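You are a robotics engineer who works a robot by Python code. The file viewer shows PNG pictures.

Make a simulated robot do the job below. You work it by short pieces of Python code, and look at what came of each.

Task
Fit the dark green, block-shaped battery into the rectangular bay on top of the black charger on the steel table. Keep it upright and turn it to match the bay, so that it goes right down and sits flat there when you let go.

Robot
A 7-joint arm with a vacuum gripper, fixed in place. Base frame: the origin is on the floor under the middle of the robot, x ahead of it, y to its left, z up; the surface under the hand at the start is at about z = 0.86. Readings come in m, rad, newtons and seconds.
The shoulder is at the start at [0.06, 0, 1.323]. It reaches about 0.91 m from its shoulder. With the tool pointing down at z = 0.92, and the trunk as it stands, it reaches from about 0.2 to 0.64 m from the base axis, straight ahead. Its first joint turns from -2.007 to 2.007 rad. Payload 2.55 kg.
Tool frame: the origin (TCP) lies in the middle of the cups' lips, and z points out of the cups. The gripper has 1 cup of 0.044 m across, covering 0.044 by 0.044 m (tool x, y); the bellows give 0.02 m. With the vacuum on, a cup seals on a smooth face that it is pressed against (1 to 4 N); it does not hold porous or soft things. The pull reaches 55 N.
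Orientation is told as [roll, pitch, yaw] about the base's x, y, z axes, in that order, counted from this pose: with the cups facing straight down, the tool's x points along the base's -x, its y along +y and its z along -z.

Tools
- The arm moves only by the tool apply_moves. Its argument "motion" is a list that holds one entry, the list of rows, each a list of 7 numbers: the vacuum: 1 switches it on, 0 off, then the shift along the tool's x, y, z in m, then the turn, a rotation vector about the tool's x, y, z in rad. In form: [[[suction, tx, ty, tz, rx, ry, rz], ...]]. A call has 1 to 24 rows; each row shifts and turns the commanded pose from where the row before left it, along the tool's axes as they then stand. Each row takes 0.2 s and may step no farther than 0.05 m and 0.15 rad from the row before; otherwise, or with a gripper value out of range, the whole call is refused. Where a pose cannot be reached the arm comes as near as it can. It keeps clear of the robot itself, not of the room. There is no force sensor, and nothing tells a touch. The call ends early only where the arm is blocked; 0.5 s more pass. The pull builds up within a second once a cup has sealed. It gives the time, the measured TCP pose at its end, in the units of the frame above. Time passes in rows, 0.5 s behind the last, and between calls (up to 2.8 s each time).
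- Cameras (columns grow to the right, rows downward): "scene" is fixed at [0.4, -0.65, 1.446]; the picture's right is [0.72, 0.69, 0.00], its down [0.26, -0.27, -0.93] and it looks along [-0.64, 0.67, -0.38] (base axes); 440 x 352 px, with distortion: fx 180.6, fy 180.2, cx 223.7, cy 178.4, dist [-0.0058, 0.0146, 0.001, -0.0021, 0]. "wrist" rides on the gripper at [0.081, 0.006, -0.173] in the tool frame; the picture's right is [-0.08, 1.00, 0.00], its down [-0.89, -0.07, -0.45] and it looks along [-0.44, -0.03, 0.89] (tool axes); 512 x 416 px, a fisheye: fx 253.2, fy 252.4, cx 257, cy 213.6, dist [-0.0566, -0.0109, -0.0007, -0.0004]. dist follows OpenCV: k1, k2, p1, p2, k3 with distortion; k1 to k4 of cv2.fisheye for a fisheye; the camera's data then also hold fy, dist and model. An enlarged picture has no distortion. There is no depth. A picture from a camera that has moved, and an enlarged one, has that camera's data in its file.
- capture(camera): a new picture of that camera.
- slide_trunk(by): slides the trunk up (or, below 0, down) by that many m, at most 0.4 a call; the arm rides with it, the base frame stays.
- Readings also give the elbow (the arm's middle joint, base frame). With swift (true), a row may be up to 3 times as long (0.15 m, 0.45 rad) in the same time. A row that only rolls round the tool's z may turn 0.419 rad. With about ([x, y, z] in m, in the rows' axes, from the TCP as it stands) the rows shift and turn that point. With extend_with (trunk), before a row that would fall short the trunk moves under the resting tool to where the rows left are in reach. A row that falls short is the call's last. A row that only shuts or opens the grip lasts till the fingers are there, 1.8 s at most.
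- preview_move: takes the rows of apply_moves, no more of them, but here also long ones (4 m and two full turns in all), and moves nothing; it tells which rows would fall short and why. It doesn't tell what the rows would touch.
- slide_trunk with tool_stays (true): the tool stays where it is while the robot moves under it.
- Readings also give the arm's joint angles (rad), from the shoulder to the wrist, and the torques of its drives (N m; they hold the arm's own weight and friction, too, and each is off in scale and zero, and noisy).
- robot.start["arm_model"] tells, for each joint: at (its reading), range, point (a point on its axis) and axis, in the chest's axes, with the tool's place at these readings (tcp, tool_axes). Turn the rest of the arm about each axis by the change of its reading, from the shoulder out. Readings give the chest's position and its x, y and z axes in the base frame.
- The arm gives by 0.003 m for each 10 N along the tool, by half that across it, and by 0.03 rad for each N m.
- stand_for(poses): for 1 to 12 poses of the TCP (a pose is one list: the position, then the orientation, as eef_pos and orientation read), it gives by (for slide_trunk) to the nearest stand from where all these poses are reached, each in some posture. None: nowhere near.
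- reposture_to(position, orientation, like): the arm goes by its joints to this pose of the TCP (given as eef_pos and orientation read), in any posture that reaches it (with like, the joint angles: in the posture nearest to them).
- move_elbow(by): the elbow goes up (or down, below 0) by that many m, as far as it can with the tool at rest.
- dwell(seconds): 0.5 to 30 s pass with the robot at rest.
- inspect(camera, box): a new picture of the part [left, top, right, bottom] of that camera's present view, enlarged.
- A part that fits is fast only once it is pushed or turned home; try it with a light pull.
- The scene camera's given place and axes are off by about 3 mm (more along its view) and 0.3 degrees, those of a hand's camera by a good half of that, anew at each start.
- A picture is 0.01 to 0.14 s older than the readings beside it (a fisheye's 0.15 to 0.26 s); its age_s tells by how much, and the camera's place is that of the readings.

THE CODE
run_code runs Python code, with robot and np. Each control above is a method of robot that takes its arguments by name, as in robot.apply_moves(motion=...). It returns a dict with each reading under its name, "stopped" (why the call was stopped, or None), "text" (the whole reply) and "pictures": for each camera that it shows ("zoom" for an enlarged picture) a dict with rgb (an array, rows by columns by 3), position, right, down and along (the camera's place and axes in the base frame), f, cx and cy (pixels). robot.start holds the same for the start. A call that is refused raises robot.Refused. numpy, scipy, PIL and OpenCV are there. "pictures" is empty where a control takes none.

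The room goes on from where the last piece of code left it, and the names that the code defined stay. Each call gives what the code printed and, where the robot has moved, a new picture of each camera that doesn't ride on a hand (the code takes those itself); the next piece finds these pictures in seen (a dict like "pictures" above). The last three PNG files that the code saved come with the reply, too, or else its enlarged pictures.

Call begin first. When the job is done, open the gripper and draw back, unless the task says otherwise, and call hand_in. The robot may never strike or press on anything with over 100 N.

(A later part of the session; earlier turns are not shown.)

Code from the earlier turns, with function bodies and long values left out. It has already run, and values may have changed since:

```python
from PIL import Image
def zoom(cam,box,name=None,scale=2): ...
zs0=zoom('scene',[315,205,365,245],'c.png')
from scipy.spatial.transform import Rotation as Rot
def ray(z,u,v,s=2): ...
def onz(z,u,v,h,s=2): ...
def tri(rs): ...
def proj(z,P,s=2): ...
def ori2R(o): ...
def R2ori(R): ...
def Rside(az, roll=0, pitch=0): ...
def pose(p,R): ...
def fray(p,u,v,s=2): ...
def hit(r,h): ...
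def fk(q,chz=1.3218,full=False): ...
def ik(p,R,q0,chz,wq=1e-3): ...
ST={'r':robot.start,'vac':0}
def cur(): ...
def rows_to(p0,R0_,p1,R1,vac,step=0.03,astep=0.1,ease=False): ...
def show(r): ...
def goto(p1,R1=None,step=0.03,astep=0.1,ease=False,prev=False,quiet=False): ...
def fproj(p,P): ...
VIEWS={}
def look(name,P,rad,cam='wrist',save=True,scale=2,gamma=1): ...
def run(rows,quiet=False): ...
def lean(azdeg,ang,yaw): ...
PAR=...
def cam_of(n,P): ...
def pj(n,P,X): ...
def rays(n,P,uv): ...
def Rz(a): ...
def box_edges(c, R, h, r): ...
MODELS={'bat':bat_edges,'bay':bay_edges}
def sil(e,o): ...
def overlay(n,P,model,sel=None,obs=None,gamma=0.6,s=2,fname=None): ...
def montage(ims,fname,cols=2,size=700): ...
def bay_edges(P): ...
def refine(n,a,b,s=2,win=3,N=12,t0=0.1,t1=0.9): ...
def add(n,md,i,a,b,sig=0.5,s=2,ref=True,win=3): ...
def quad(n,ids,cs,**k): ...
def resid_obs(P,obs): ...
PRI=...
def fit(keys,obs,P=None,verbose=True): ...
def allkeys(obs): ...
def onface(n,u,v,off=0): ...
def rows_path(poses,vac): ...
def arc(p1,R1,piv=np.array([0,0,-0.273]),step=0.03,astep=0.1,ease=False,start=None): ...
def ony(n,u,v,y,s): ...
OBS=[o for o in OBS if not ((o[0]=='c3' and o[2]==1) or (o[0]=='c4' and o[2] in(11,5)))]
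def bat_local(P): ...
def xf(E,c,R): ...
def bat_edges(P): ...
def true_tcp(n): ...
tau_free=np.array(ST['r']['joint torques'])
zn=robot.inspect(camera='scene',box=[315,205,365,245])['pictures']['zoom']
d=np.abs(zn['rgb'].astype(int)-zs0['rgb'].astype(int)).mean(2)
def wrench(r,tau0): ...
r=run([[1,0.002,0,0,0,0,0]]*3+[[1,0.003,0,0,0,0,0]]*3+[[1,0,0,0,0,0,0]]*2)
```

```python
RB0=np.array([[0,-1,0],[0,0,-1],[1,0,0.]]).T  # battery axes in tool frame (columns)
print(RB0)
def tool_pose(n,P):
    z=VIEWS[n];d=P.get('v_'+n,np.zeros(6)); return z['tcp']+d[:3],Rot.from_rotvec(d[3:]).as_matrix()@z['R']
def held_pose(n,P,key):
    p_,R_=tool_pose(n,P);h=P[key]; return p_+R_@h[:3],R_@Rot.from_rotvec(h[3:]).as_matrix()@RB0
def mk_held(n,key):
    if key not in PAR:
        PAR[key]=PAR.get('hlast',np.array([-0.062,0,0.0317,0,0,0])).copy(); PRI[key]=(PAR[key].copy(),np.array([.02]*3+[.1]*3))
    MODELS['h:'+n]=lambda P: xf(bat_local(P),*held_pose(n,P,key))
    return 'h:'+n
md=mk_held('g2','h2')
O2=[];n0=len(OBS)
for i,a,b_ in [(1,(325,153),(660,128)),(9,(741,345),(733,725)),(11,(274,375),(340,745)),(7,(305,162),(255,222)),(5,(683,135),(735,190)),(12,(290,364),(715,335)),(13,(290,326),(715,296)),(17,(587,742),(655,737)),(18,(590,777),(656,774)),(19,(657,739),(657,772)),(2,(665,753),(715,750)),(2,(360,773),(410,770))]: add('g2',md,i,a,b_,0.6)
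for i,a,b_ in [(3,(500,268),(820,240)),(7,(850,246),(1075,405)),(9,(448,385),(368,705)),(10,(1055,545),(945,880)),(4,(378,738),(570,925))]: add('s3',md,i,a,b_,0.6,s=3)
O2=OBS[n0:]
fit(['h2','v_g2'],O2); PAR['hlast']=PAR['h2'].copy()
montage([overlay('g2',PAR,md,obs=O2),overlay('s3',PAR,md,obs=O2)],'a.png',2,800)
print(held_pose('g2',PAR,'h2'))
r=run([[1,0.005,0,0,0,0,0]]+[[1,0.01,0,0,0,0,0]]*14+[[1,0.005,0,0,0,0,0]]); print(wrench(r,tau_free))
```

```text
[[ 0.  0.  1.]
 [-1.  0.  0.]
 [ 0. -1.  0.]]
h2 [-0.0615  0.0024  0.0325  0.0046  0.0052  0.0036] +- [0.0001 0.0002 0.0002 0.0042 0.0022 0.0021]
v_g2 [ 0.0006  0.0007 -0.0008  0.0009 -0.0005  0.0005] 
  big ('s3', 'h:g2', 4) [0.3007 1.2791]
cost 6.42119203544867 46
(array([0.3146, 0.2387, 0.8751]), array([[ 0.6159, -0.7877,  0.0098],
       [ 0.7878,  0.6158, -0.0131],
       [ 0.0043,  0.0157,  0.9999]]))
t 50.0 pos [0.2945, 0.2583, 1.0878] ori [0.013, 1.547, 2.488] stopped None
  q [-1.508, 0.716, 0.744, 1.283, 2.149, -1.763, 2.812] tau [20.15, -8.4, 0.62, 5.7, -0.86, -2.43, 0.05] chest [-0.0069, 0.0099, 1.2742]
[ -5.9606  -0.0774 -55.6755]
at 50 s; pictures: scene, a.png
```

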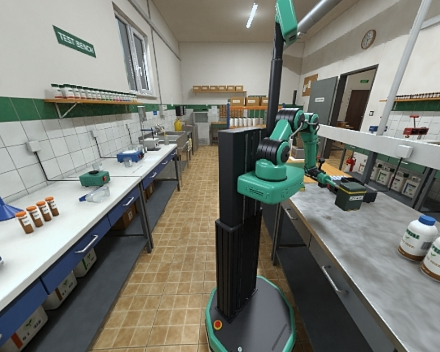

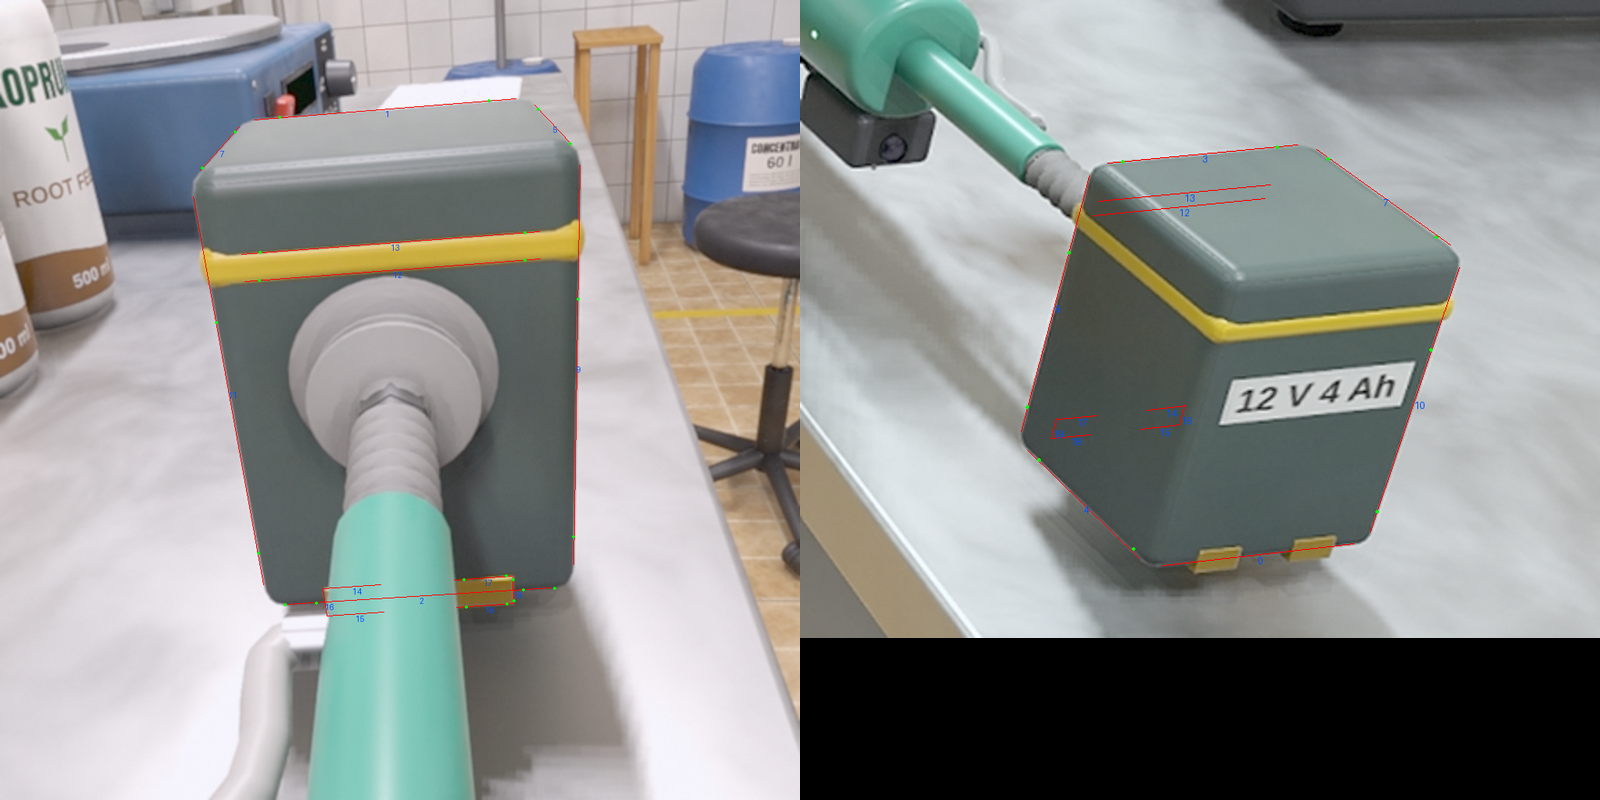

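```python
def tool_for(cbat,key='hlast',yaw=None):
    h=PAR[key]; Rb=Rz(PAR['bay'][2]+np.pi if yaw is None else yaw)
    Rt=Rb@(Rot.from_rotvec(h[3:]).as_matrix()@RB0).T
    return np.array(cbat)-Rt@h[:3],Rt
bay=PAR['bay']
pt,Rt=tool_for([bay[0],bay[1],1.025]); print(pt,Rt)
path=arc(pt,Rt,step=0.04,ease=True); rows=rows_path(path,1); print(len(rows))
print(np.array([p_+R_@[0,0,0.064] for p_,R_ in path[::3]]))
print(robot.preview_move(motion=[rows[:24]])['text'])
if len(rows)<=24:
    r=run(rows)
    z=look('g3',[0.24,0.735,1.04],0.115,gamma=0.6)
    z2=look('s4',[0.258,0.752,1.04],0.12,cam='scene',scale=3,gamma=0.6)
```

```text
[0.2337 0.7313 1.0867] [[ 0.0012  0.7045  0.7097]
 [ 0.0062 -0.7097  0.7045]
 [ 1.      0.0036 -0.0052]]
24
[[0.3448 0.2187 1.0863]
 [0.3543 0.2379 1.0863]
 [0.3769 0.2955 1.0863]
 [0.3965 0.3882 1.0864]
 [0.3964 0.5024 1.0865]
 [0.3706 0.6151 1.0866]
 [0.3296 0.7043 1.0865]
 [0.2934 0.7586 1.0864]
 [0.2792 0.7764 1.0864]]
every row is in reach
t 55.4 pos [0.2309, 0.7291, 1.0878] ori [1.185, 1.558, -1.177] stopped None
  q [-1.6, 1.173, 0.454, 0.778, 0.974, -1.086, 2.541] tau [22.53, -28.5, -22.25, -16.43, -1.27, -2.13, 0.08] chest [-0.0079, -0.0024, 1.2822]
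g3 [140, 125, 378, 363] 410.5 (512, 512, 3)
s4 [337, 153, 374, 190] 1702.5 (351, 440, 3)
at 55 s; pictures: scene, g3.png, s4.png
```

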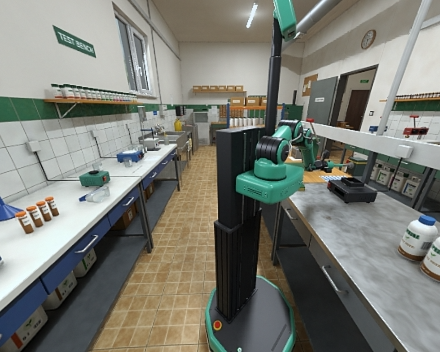

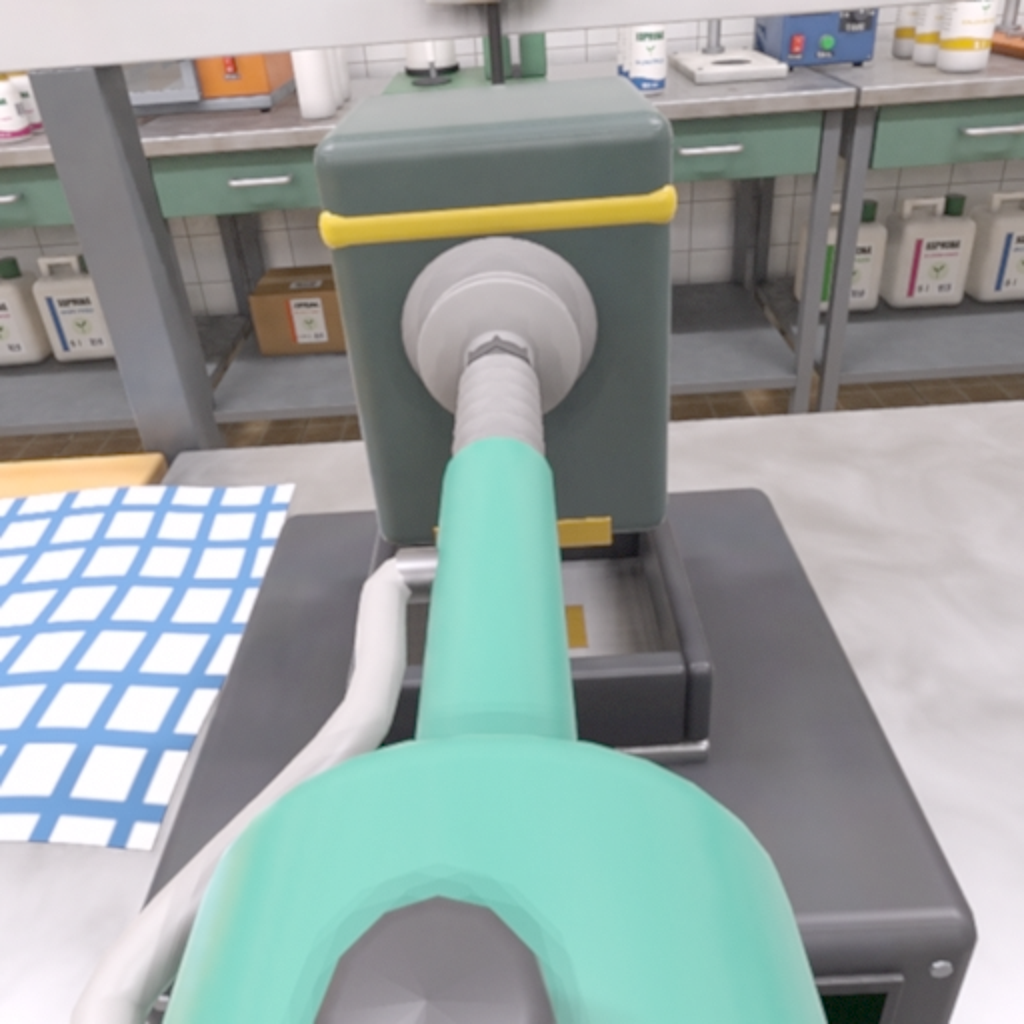

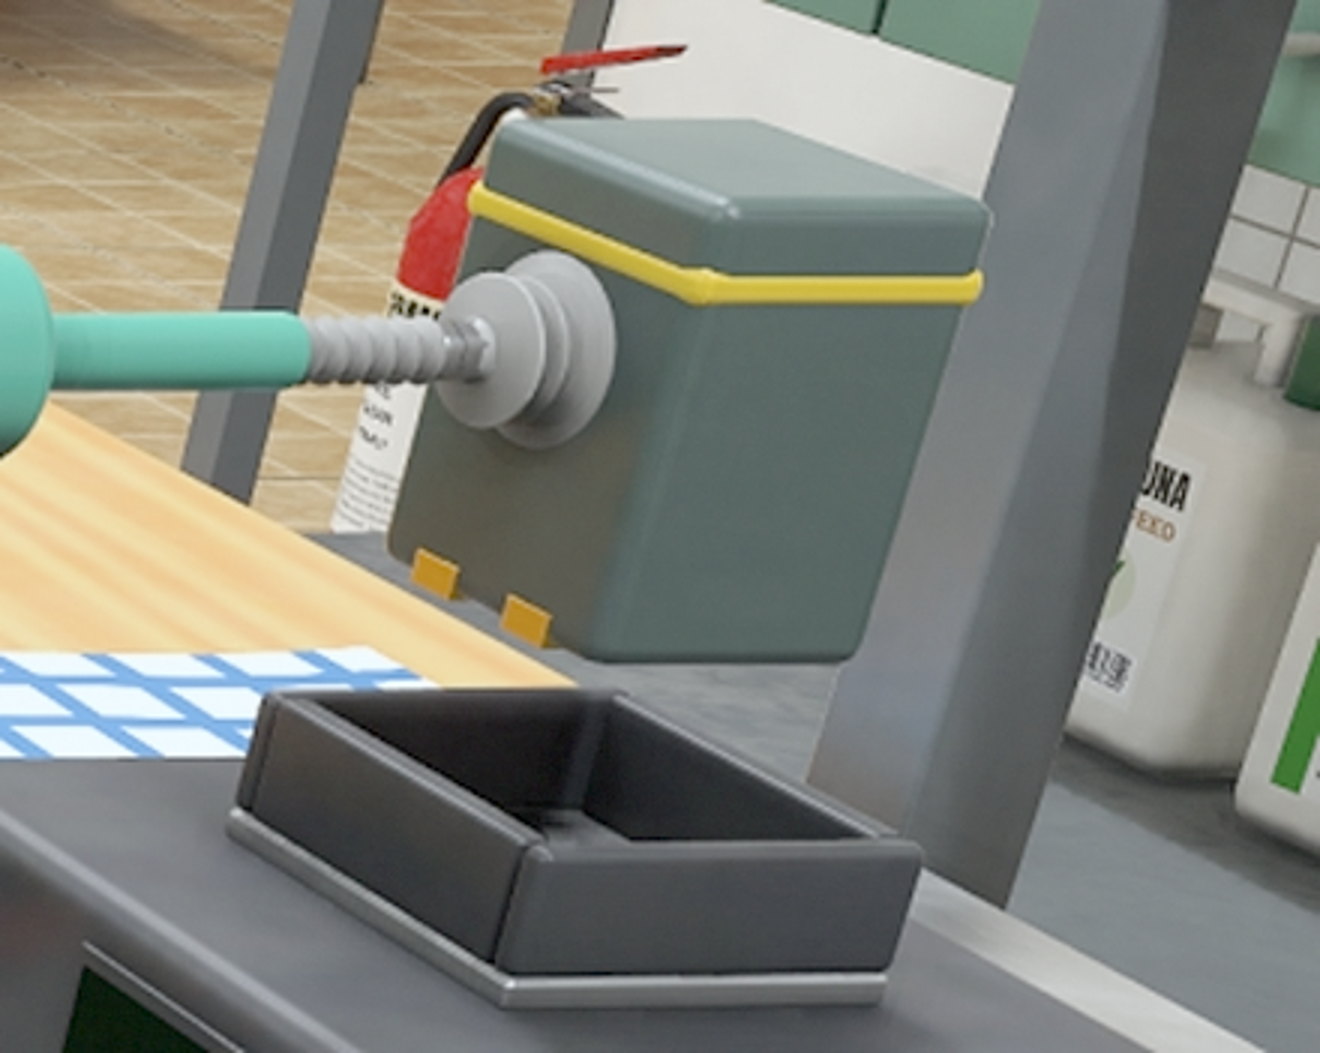

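```python
md=mk_held('g3','h3'); n0=len(OBS)
for i,a,b_ in [(1,(385,94),(610,77)),(9,(671,230),(667,510)),(11,(333,255),(380,520)),(7,(366,98),(322,142)),(5,(628,80),(668,118)),(12,(350,245),(650,223)),(13,(350,217),(650,195)),(17,(558,520),(610,517)),(18,(562,547),(610,544)),(19,(611,518),(611,543))]: add('g3',md,i,a,b_,0.5,win=2)
for i,a,b_ in [(10,(572,658),(670,652)),(2,(670,525),(708,655)),(6,(565,561),(635,557)),(12,(583,606),(586,645)),(14,(566,605),(583,604))]: add('g3','bay',i,a,b_,0.7,win=2)
for i,a,b_ in [(5,(545,120),(745,120)),(1,(770,125),(975,198)),(10,(958,320),(862,635)),(6,(605,662),(835,663))]: pass
montage([overlay('g3',PAR,[md,'bay'],obs=OBS[n0:]),overlay('s4',PAR,[md,'bay'],s=3)],'a.png',2,1000)
```

```text
at 55 s; pictures: a.png
```

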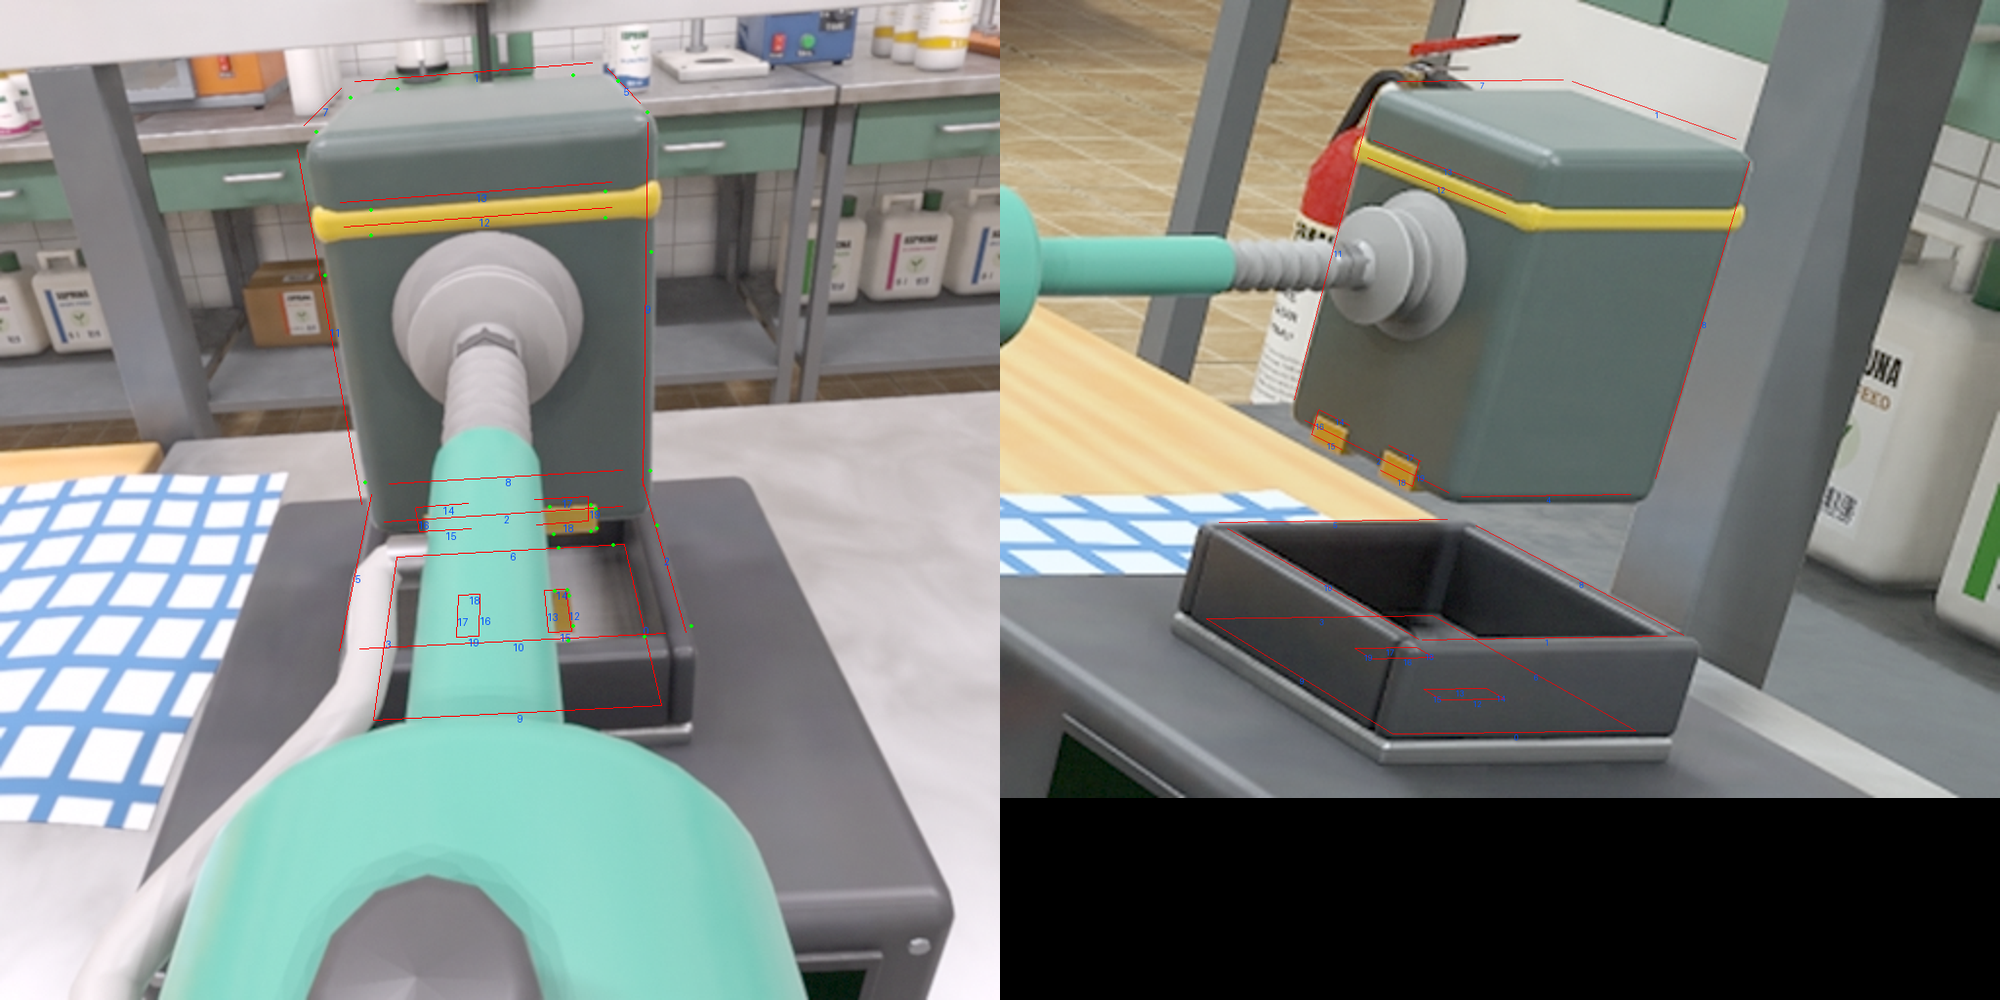

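```python
for n,z in VIEWS.items():
    if z['cam']=='wrist':
        Rc=np.stack([z['right'],z['down'],z['along']],1); Rr=z['R'].T@Rc
        if n=='b0': Rr0=Rr
        print(n,z['R'].T@(z['position']-z['tcp']),Rot.from_matrix(Rr@Rr0.T).as_rotvec())
a=VIEWS['g2']['raw']['rgb'][110:320,160:360];b_=VIEWS['g3']['raw']['rgb'][110:320,160:360]
M=np.stack([a.mean(2),b_.mean(2),b_.mean(2)],2).astype(np.uint8)
Image.fromarray(M).resize((1000,1050),Image.BICUBIC).save('a.png')
```

```text
b0 [ 0.081   0.0056 -0.1736] [ 0.  0. -0.]
c0 [ 0.081   0.0056 -0.1736] [ 0.  0. -0.]
b1 [ 0.0786  0.0054 -0.173 ] [0.0012 0.0039 0.0025]
c1 [ 0.0786  0.0054 -0.173 ] [0.0012 0.0039 0.0025]
b2 [ 0.0789  0.0054 -0.1715] [-0.0027  0.0044  0.0007]
b3 [ 0.0803  0.0081 -0.1732] [-0.0021  0.0039  0.0031]
b4 [ 0.0817  0.0045 -0.1726] [-0.0016  0.0033 -0.0006]
c2 [ 0.0804  0.0057 -0.1748] [-0.0003  0.0035 -0.0002]
c3 [ 0.0798  0.005  -0.1736] [0.0019 0.003  0.0025]
c4 [ 0.0789  0.0056 -0.1745] [-0.0012  0.0024  0.0013]
c5 [ 0.081   0.0059 -0.1736] [-0.0009  0.0015 -0.0002]
c6 [ 0.0822  0.007  -0.1723] [ 0.0016 -0.0001  0.0012]
b5 [ 0.0806  0.0062 -0.1729] [-0.003   0.003   0.0012]
b6 [ 0.0826  0.0053 -0.1722] [0.0006 0.0043 0.0025]
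g1 [ 0.0813  0.0076 -0.1724] [-0.0009  0.0043  0.0024]
g2 [ 0.0821  0.007  -0.1721] [-0.0014  0.0023  0.002 ]
g3 [ 0.0803  0.0087 -0.1727] [-0.0011  0.0015  0.0002]
at 55 s; pictures: a.png
```

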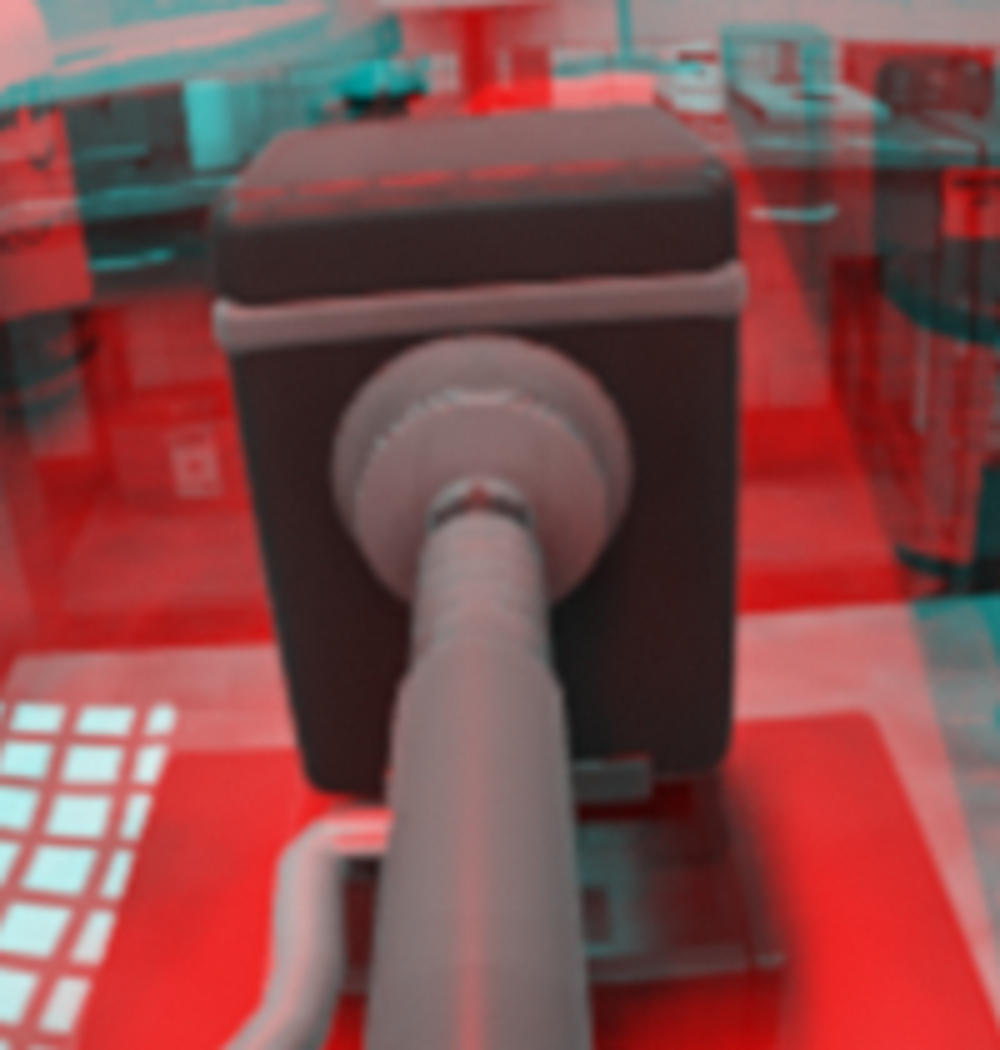

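```python
ws=[z for n,z in VIEWS.items() if z['cam']=='wrist' and n not in('c0','c1')]
def camR(z):
    U,_,Vt=np.linalg.svd(np.stack([z['right'],z['down'],z['along']],1)); return U@Vt
MT=np.mean([z['R'].T@(z['position']-z['tcp']) for z in ws],0); MR=Rot.from_matrix([z['R'].T@camR(z) for z in ws]).mean().as_matrix(); print(MT)
def unify(z):
    if z.get('uni') or z['cam']!='wrist': return
    R2=camR(z)@MR.T; R_=Rot.from_matrix([z['R'],R2]).mean().as_matrix(); p_=(z['tcp']+z['position']-R_@MT)/2
    z['tcp'],z['R']=p_,R_; Rc=R_@MR; z['position']=p_+R_@MT; z['right'],z['down'],z['along']=Rc.T; z['uni']=True
for z in VIEWS.values(): unify(z)
VS=np.array([.0008]*3+[.003]*3)
for k in PRI:
    if k.startswith('v_'): PRI[k]=(np.zeros(6),VS)
for i,a,b_ in [(7,(630,120),(745,120)),(1,(770,125),(975,198)),(8,(958,320),(862,635)),(4,(605,662),(835,663)),(11,(437,385),(392,515))]: add('s4','h:g3',i,a,b_,0.5,s=3,win=2)
for i,a,b_ in [(5,(280,689),(560,689)),(8,(640,701),(790,780)),(1,(640,841),(860,839))]: add('s4','bay',i,a,b_,0.5,s=3,win=2)
OBS=[o for o in OBS if o[0]!='sc']
PRI['ft']=(PRI['ft'][0],np.array([1,1,1,.0001,1,.001,.0005]))
fit(['he','se','bat','bay','strip','ft','h2','h3']+allkeys(OBS),OBS); PAR['hlast']=PAR['h3'].copy()
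def rel(n,key):
    c,Rb=held_pose(n,PAR,key); bay=PAR['bay']; Ry=Rz(bay[2]+np.pi)
    d=Ry.T@(c-[bay[0],bay[1],bay[5]]); rv=Rot.from_matrix(Ry.T@Rb).as_rotvec()
    print('battery bottom in bay frame (x=left, y=toward robot, z) mm',d*1000,'rot deg',np.degrees(rv)); return c,Rb
rel('g3','h3')
montage([overlay('g3',PAR,['h:g3','bay'],obs=OBS),overlay('s4',PAR,['h:g3','bay'],obs=OBS,s=3)],'a.png',2,1000)
```

```text
[ 0.0806  0.0062 -0.173 ]
he [ 0.0013  0.0015 -0.     -0.0016 -0.0025  0.0001] +- [0.0005 0.0004 0.0007 0.0012 0.0012 0.0014]
se [-0.0013 -0.0011 -0.0039  0.0015  0.0051  0.0045] +- [0.0018 0.0016 0.0024 0.0015 0.0014 0.0016]
bat [0.312  0.2415 0.9034 0.0389 0.0317 0.86   0.9698 0.0059] +- [0.0004 0.0004 0.0021 0.0001 0.0001 0.0006 0.0005 0.0003]
bay [ 0.2581  0.7523 -0.7839  0.0448  0.0374  0.9536  0.9846  0.0064  0.0007] +- [0.0005 0.0006 0.0022 0.0002 0.0001 0.0008 0.0008 0.0002 0.0008]
strip [ 0.016   0.004   0.01   -0.0004  0.0049] +- [0.0001 0.     0.     0.0002 0.0001]
ft [ 0.0869  0.0926  0.0162  0.007   0.0074 -0.0009  0.0004] +- [0.0003 0.0003 0.0001 0.0001 0.0002 0.0003 0.0002]
h2 [-0.0631  0.0014  0.032   0.005   0.0062  0.0027] +- [0.0005 0.0003 0.0006 0.0044 0.0028 0.0024]
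h3 [-0.0635  0.0018  0.0317 -0.009  -0.0023 -0.0036] +- [0.0005 0.0004 0.0006 0.0057 0.003  0.0028]
v_b0 [ 0.0001 -0.0006  0.0002 -0.0013 -0.0018 -0.0003] 
v_b1 [-0.0002 -0.0002 -0.0001  0.0002 -0.0015  0.0006] 
v_b2 [-0.0002  0.0002 -0.0003  0.0023  0.0017  0.0005] 
v_b3 [ 0.0003  0.0001 -0.0008 -0.0008 -0.0016  0.0007] 
v_b4 [ 0.001   0.0004  0.0006  0.0003  0.0018 -0.012 ] 
v_b5 [ 0.001   0.0004  0.0005 -0.0045  0.0027  0.0064] 
v_b6 [-0.0016 -0.0005 -0.0004  0.0002  0.0007 -0.0003] 
v_c0 [ 0.0004  0.0001  0.0003  0.0005 -0.0009 -0.0015] 
v_c2 [-0.0014  0.0003  0.     -0.0017  0.003   0.0075] 
v_c3 [ 0.     -0.0005 -0.0001  0.0004  0.0027  0.0007] 
v_c4 [ 0.0002 -0.0001  0.0008 -0.0001  0.0002 -0.0005] 
v_c5 [-0.0005 -0.0003 -0.0004 -0.0003 -0.0007 -0.0002] 
v_c6 [ 0.0002  0.0002 -0.0004 -0.0011  0.0013  0.0004] 
v_g2 [ 0.0001  0.0003 -0.0003  0.0006 -0.0006  0.0001] 
v_g3 [ 0.0006  0.0002  0.0002 -0.0003  0.0024 -0.0015] 
  big ('b4', 'bat', 0) [ 1.0736 -0.057 ]
  big ('b6', 'bat', 1) [ 0.2293 -1.1409]
  big ('b6', 'bat', 2) [ 3.125  -1.1694]
  big ('b5', 'bat', 5) [-1.174  -0.0036]
  big ('g3', 'bay', 2) [-0.1179  1.4584]
  big ('s4', 'bay', 8) [0.4121 1.1179]
cost 97.86991346514412 463
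battery bottom in bay frame (x=left, y=toward robot, z) mm [-1.4733  3.7531 70.4276] rot deg [ 0.5553  0.8284 -1.0364]
at 55 s; pictures: a.png
```

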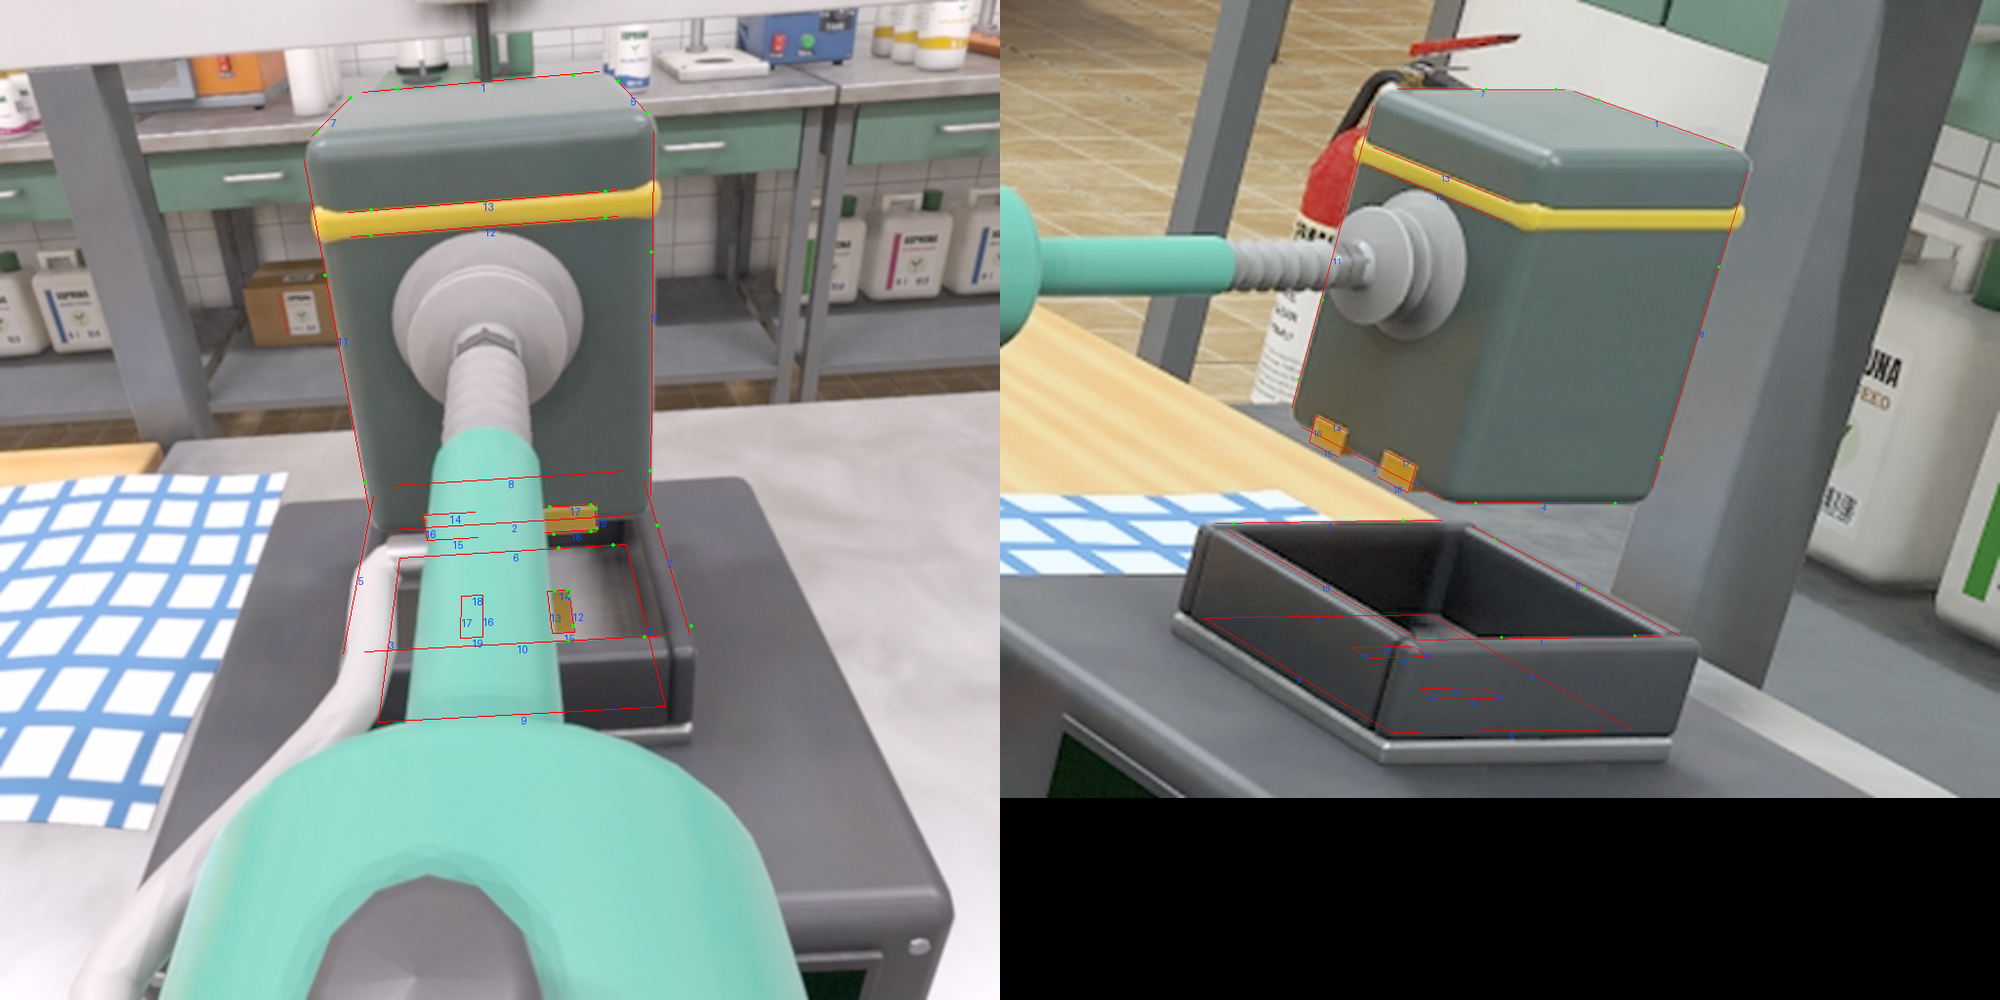

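```python
PAR['hlast']=PAR['h3'].copy(); PAR['hlast'][3:]=(PAR['h3'][3:]+PAR['h2'][3:])/2
bay=PAR['bay']
p0,Rc=tool_pose('g3',PAR); pt,Rt=tool_for([bay[0],bay[1],bay[5]+0.038])
pm=pt.copy(); pm[2]=p0[2]-0.008
rows=rows_to(p0,Rc,pm,Rt,1,step=0.005)+rows_to(pm,Rt,pt,Rt,1,step=0.005)+[[1,0,0,0,0,0,0]]*3
print(np.array(rows[0]),len(rows)); print(robot.preview_move(motion=[rows])['text'])
r=run(rows)
z=look('g4',[0.235,0.73,1.03],0.09,gamma=0.6); unify(z)
z2=look('s5',[0.258,0.752,1.025],0.11,cam='scene',scale=3,gamma=0.6)
PAR['v_g4']=np.zeros(6);PRI['v_g4']=(np.zeros(6),VS)
md=mk_held('g4','h4'); rel('g4','h4')
overlay('g4',PAR,[md,'bay'],fname='g4.png'); overlay('s5',PAR,[md,'bay'],s=3,fname='s5.png')
```

```text
[ 1.     -0.004  -0.0003  0.0017  0.0055  0.0028  0.0056] 10
every row is in reach
t 58.3 pos [0.235, 0.7338, 1.0538] ori [-2.058, 1.568, 1.88] stopped None
  q [-1.59, 1.309, 0.415, 0.679, 0.944, -1.077, 2.573] tau [22.44, -30.89, -23.02, -16.35, -1.37, -2.08, 0.13] chest [-0.0075, -0.0021, 1.2822]
g4 [156, 128, 368, 340] 501.8 (512, 512, 3)
s5 [338, 157, 372, 191] 1852.5 (351, 440, 3)
battery bottom in bay frame (x=left, y=toward robot, z) mm [ 2.0842 -2.3573 37.5165] rot deg [-0.1857 -0.1823  0.4609]
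at 58 s; pictures: scene, g4.png, s5.png
```

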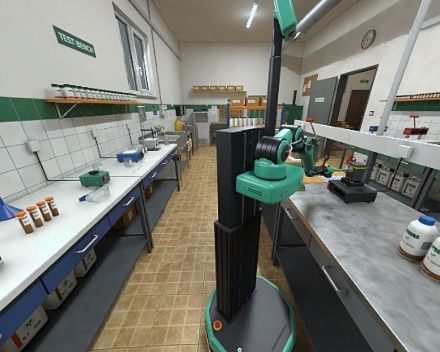

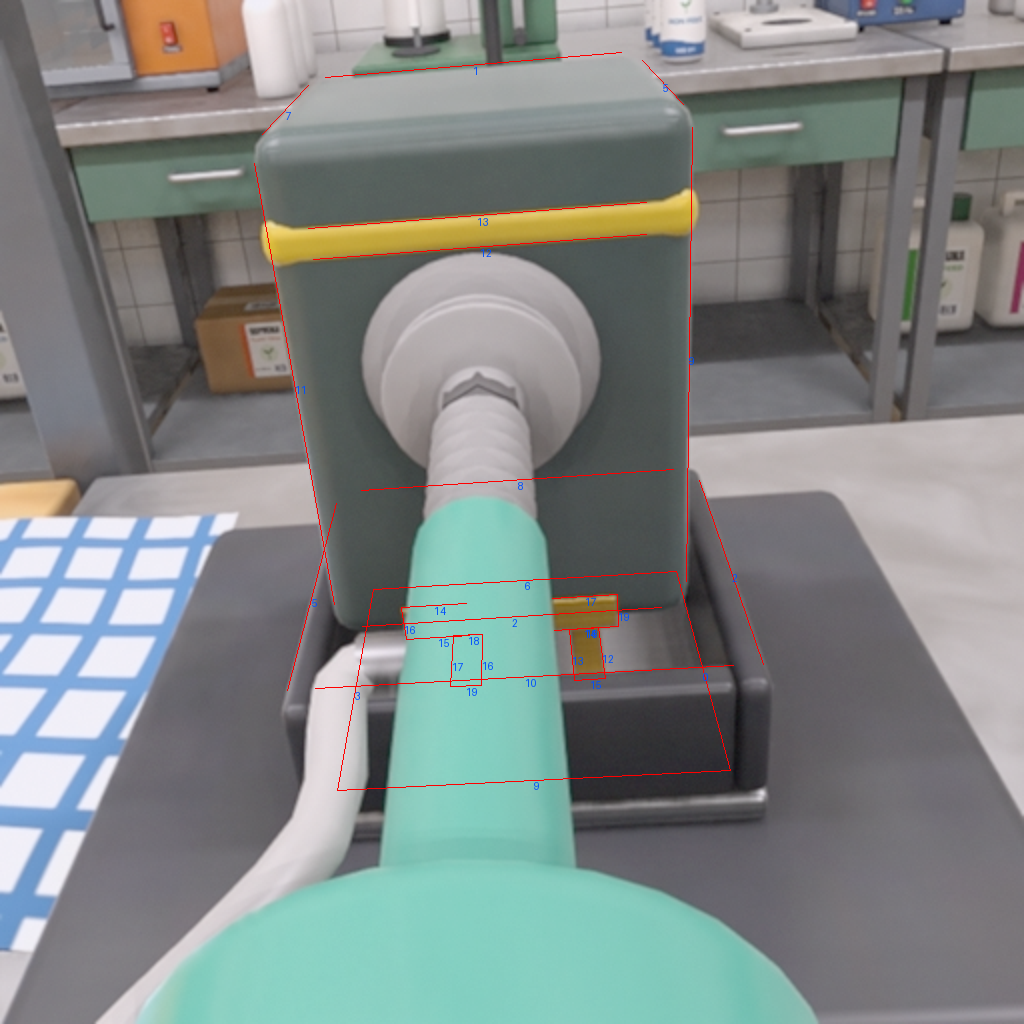

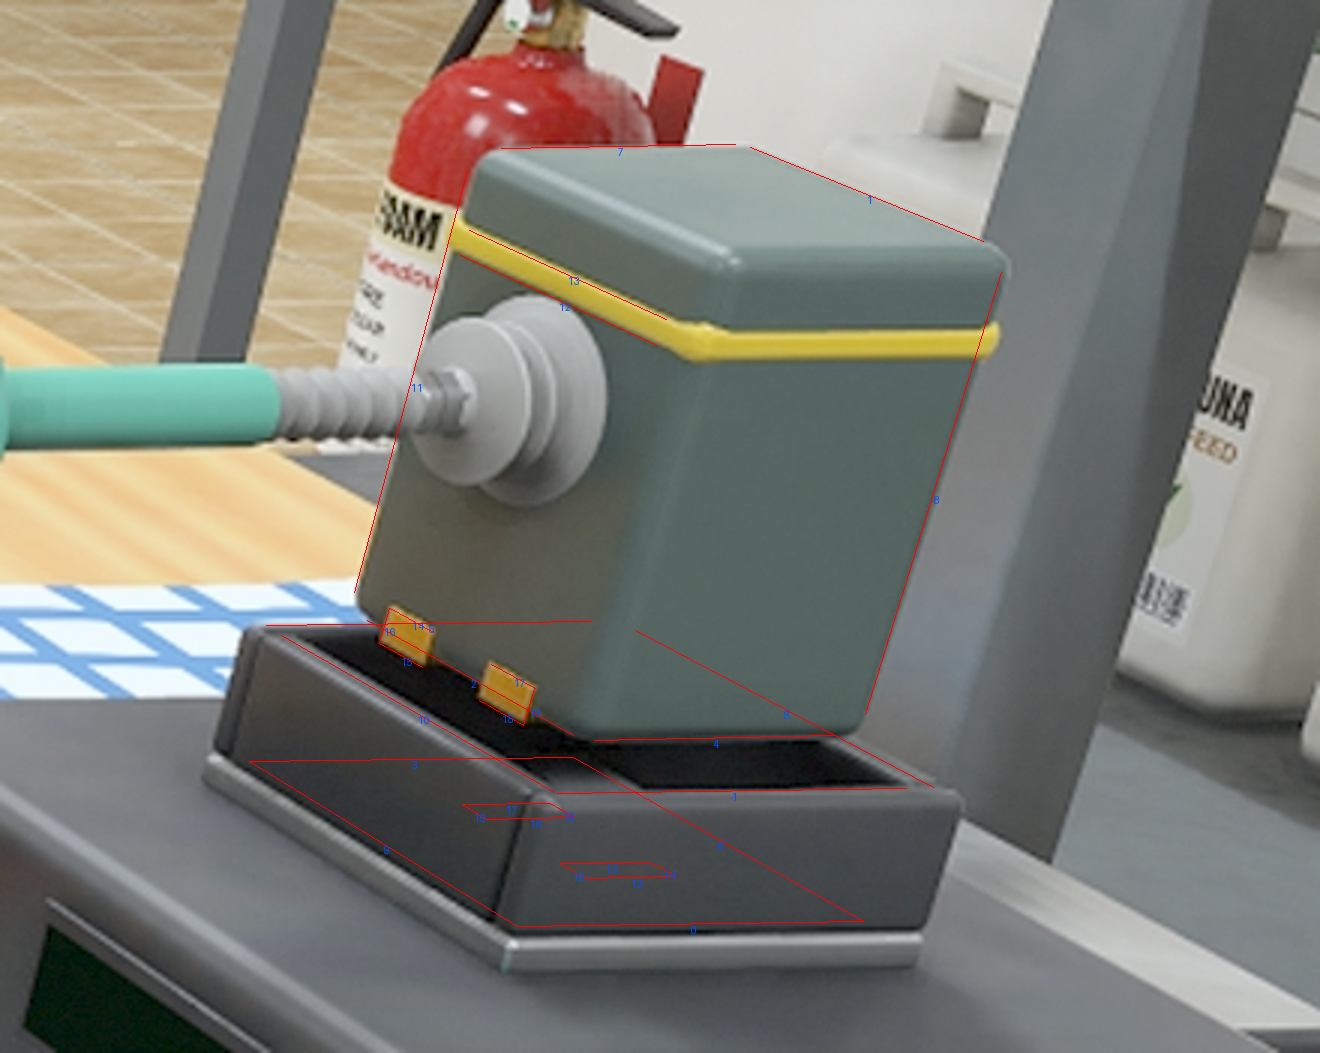

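```python
n0=len(OBS)
for i,a,b_ in [(1,(335,77),(620,54)),(9,(691,245),(686,580)),(11,(276,275),(333,600)),(7,(308,86),(265,135)),(5,(645,60),(686,102)),(12,(300,262),(665,234)),(13,(300,229),(665,200)),(17,(555,599),(617,595)),(18,(557,631),(617,626)),(19,(618,597),(618,625))]: add('g4',md,i,a,b_,0.5,win=2)
for i,a,b_ in [(10,(565,675),(715,666)),(2,(700,485),(766,665)),(12,(601,632),(606,668)),(13,(570,634),(574,670)),(5,(320,570),(287,695))]: add('g4','bay',i,a,b_,0.8,win=2)
for i,a,b_ in [(7,(505,149),(740,144)),(1,(760,150),(985,242)),(8,(977,375),(870,705)),(4,(595,742),(830,737)),(11,(395,455),(358,585))]: add('s5',md,i,a,b_,0.5,s=3,win=2)
for i,a,b_ in [(1,(630,792),(890,789))]: add('s5','bay',i,a,b_,0.5,s=3,win=2)
PRI['h4']=(PAR['hlast'].copy(),np.array([.0007]*3+[.004]*3))
fit(['h4','v_g4'],OBS[n0:]); rel('g4','h4'); PAR['hlast']=PAR['h4'].copy()
tau_held=np.array(ST['r']['joint torques'])
p0,Rc=tool_pose('g4',PAR); ey_=Rz(bay[2]+np.pi)[:,1]
pt,Rt=tool_for(np.array([bay[0],bay[1],bay[5]+0.036])+ey_*0.0007)
print(Rc.T@(pt-p0),Rot.from_matrix(Rc.T@Rt).as_rotvec())
rows=rows_to(p0,Rc,pt,Rt,1,step=0.002)+[[1,0,0,0,0,0,0]]+rows_to(pt,Rt,pt-[0,0,0.010],Rt,1,step=0.0025)+[[1,0,0,0,0,0,0]]
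r=run(rows); print(wrench(r,tau_held))
pc,Rcc=cur(); h=PAR['hlast']; print('by reading',Rz(bay[2]+np.pi).T@(pc+Rcc@h[:3]-[bay[0],bay[1],bay[5]]))
z2=look('s6',[0.258,0.752,1.015],0.10,cam='scene',scale=3,gamma=0.6)
```

```text
h4 [-0.0637  0.0017  0.0318 -0.0059 -0.0021 -0.0018] +- [0.0001 0.0001 0.0002 0.0033 0.002  0.0018]
v_g4 [ 0.0004 -0.0002 -0.0001  0.0018  0.003  -0.0014] 
  big ('g4', 'h:g4', 1) [-0.6396 -1.0976]
  big ('g4', 'h:g4', 11) [-1.2509  1.7006]
  big ('g4', 'h:g4', 5) [-3.7246  0.3849]
  big ('g4', 'bay', 2) [-1.1888  1.7044]
cost 38.66226643092718 54
battery bottom in bay frame (x=left, y=toward robot, z) mm [ 1.9405 -2.5172 37.2247] rot deg [ 0.0904 -0.2958  0.1615]
[-0.0013  0.0015 -0.0033] [-0.0028  0.0016 -0.0052]
t 60.2 pos [0.2331, 0.7295, 1.0427] ori [-2.069, 1.565, 1.869] stopped None
  q [-1.593, 1.33, 0.421, 0.668, 0.939, -1.089, 2.587] tau [22.14, -30.79, -23.4, -16.58, -1.34, -2.09, 0.12] chest [-0.0075, -0.0022, 1.2822]
[-0.1232  0.0729  0.2108]
by reading [0.0006 0.0018 0.0255]
s6 [340, 160, 370, 191] 2031.5 (351, 440, 3)
at 60 s; pictures: scene, s6.png
```

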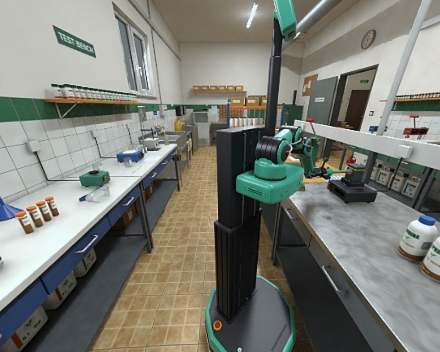

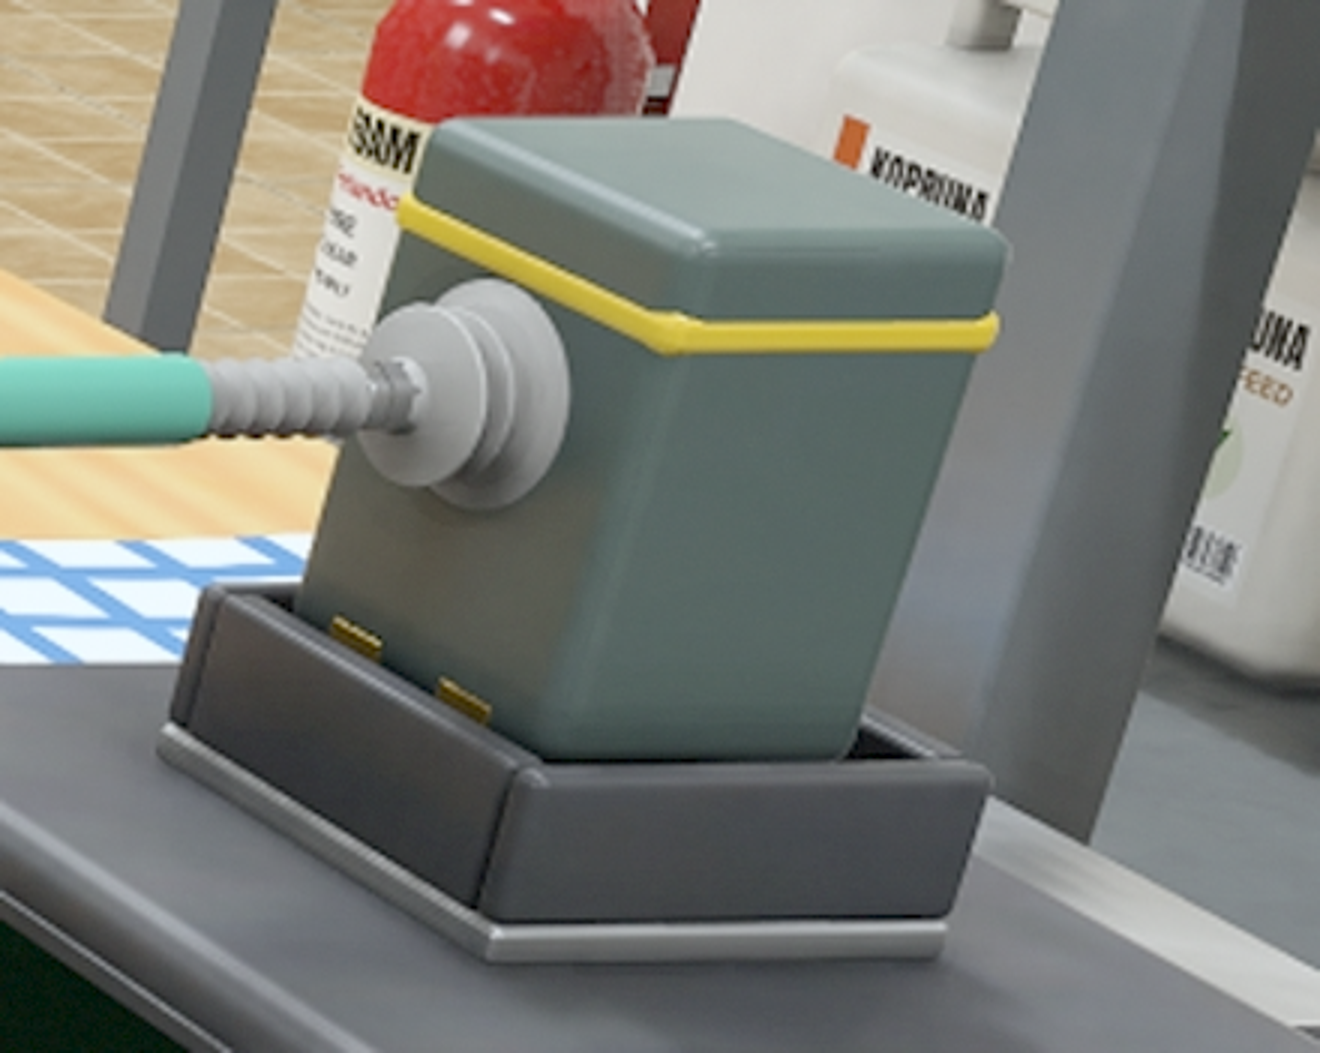

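```python
def relread():
    pc,Rcc=cur(); h=PAR['hlast']; return 1000*Rz(bay[2]+np.pi).T@(pc+Rcc@h[:3]-[bay[0],bay[1],bay[5]])
dn=Rt.T@np.array([0,0,-1.])
def down(d,n): return [[1]+[float(v) for v in dn*d/n]+[0,0,0]]*n
r=run(down(0.020,8)); F=wrench(r,tau_held); print(F,relread())
for i in range(7):
    if F[0]>3.5: break
    r=run(down(0.0015,2),quiet=True); F=wrench(r,tau_held); print(i,F,relread(),r['joint torques'])
z=look('g5',[0.235,0.73,1.005],0.09,gamma=0.6); unify(z)
z2=look('s7',[0.258,0.752,1.005],0.10,cam='scene',scale=3,gamma=0.6)
```

```text
t 62.2 pos [0.2337, 0.7306, 1.0225] ori [-1.994, 1.566, 1.944] stopped None
  q [-1.592, 1.417, 0.387, 0.609, 0.941, -1.086, 2.583] tau [22.06, -31.22, -23.54, -16.77, -1.32, -2.03, 0.12] chest [-0.0075, -0.0016, 1.2812]
[-0.1156  0.3049 -0.3679] [0.8648 0.6799 5.2492]
0 [-0.1433  0.2413  0.205 ] [1.6777 0.5306 4.5532] [21.98, -31.74, -22.97, -16.29, -1.33, -2.03, 0.15]
1 [ 0.7795  0.2121 -1.6447] [0.4607 2.5424 2.5397] [22.64, -30.78, -23.22, -16.53, -1.2, -1.84, 0.03]
2 [-0.0105  0.1817  0.3421] [0.104  1.1402 1.3327] [21.84, -31.03, -23.2, -16.77, -1.27, -2.02, 0.1]
3 [0.9572 0.2018 0.9175] [0.3655 0.67   1.1247] [21.57, -30.52, -22.57, -15.94, -1.13, -1.78, 0.15]
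4 [ 3.7178  0.5203 -0.5215] [1.2677 0.4731 1.2   ] [21.64, -29.01, -21.66, -15.08, -0.73, -1.07, 0.28]
g5 [152, 113, 367, 328] 506.3 (512, 512, 3)
s7 [339, 162, 370, 192] 2097.2 (351, 440, 3)
at 66 s; pictures: scene, g5.png, s7.png
```

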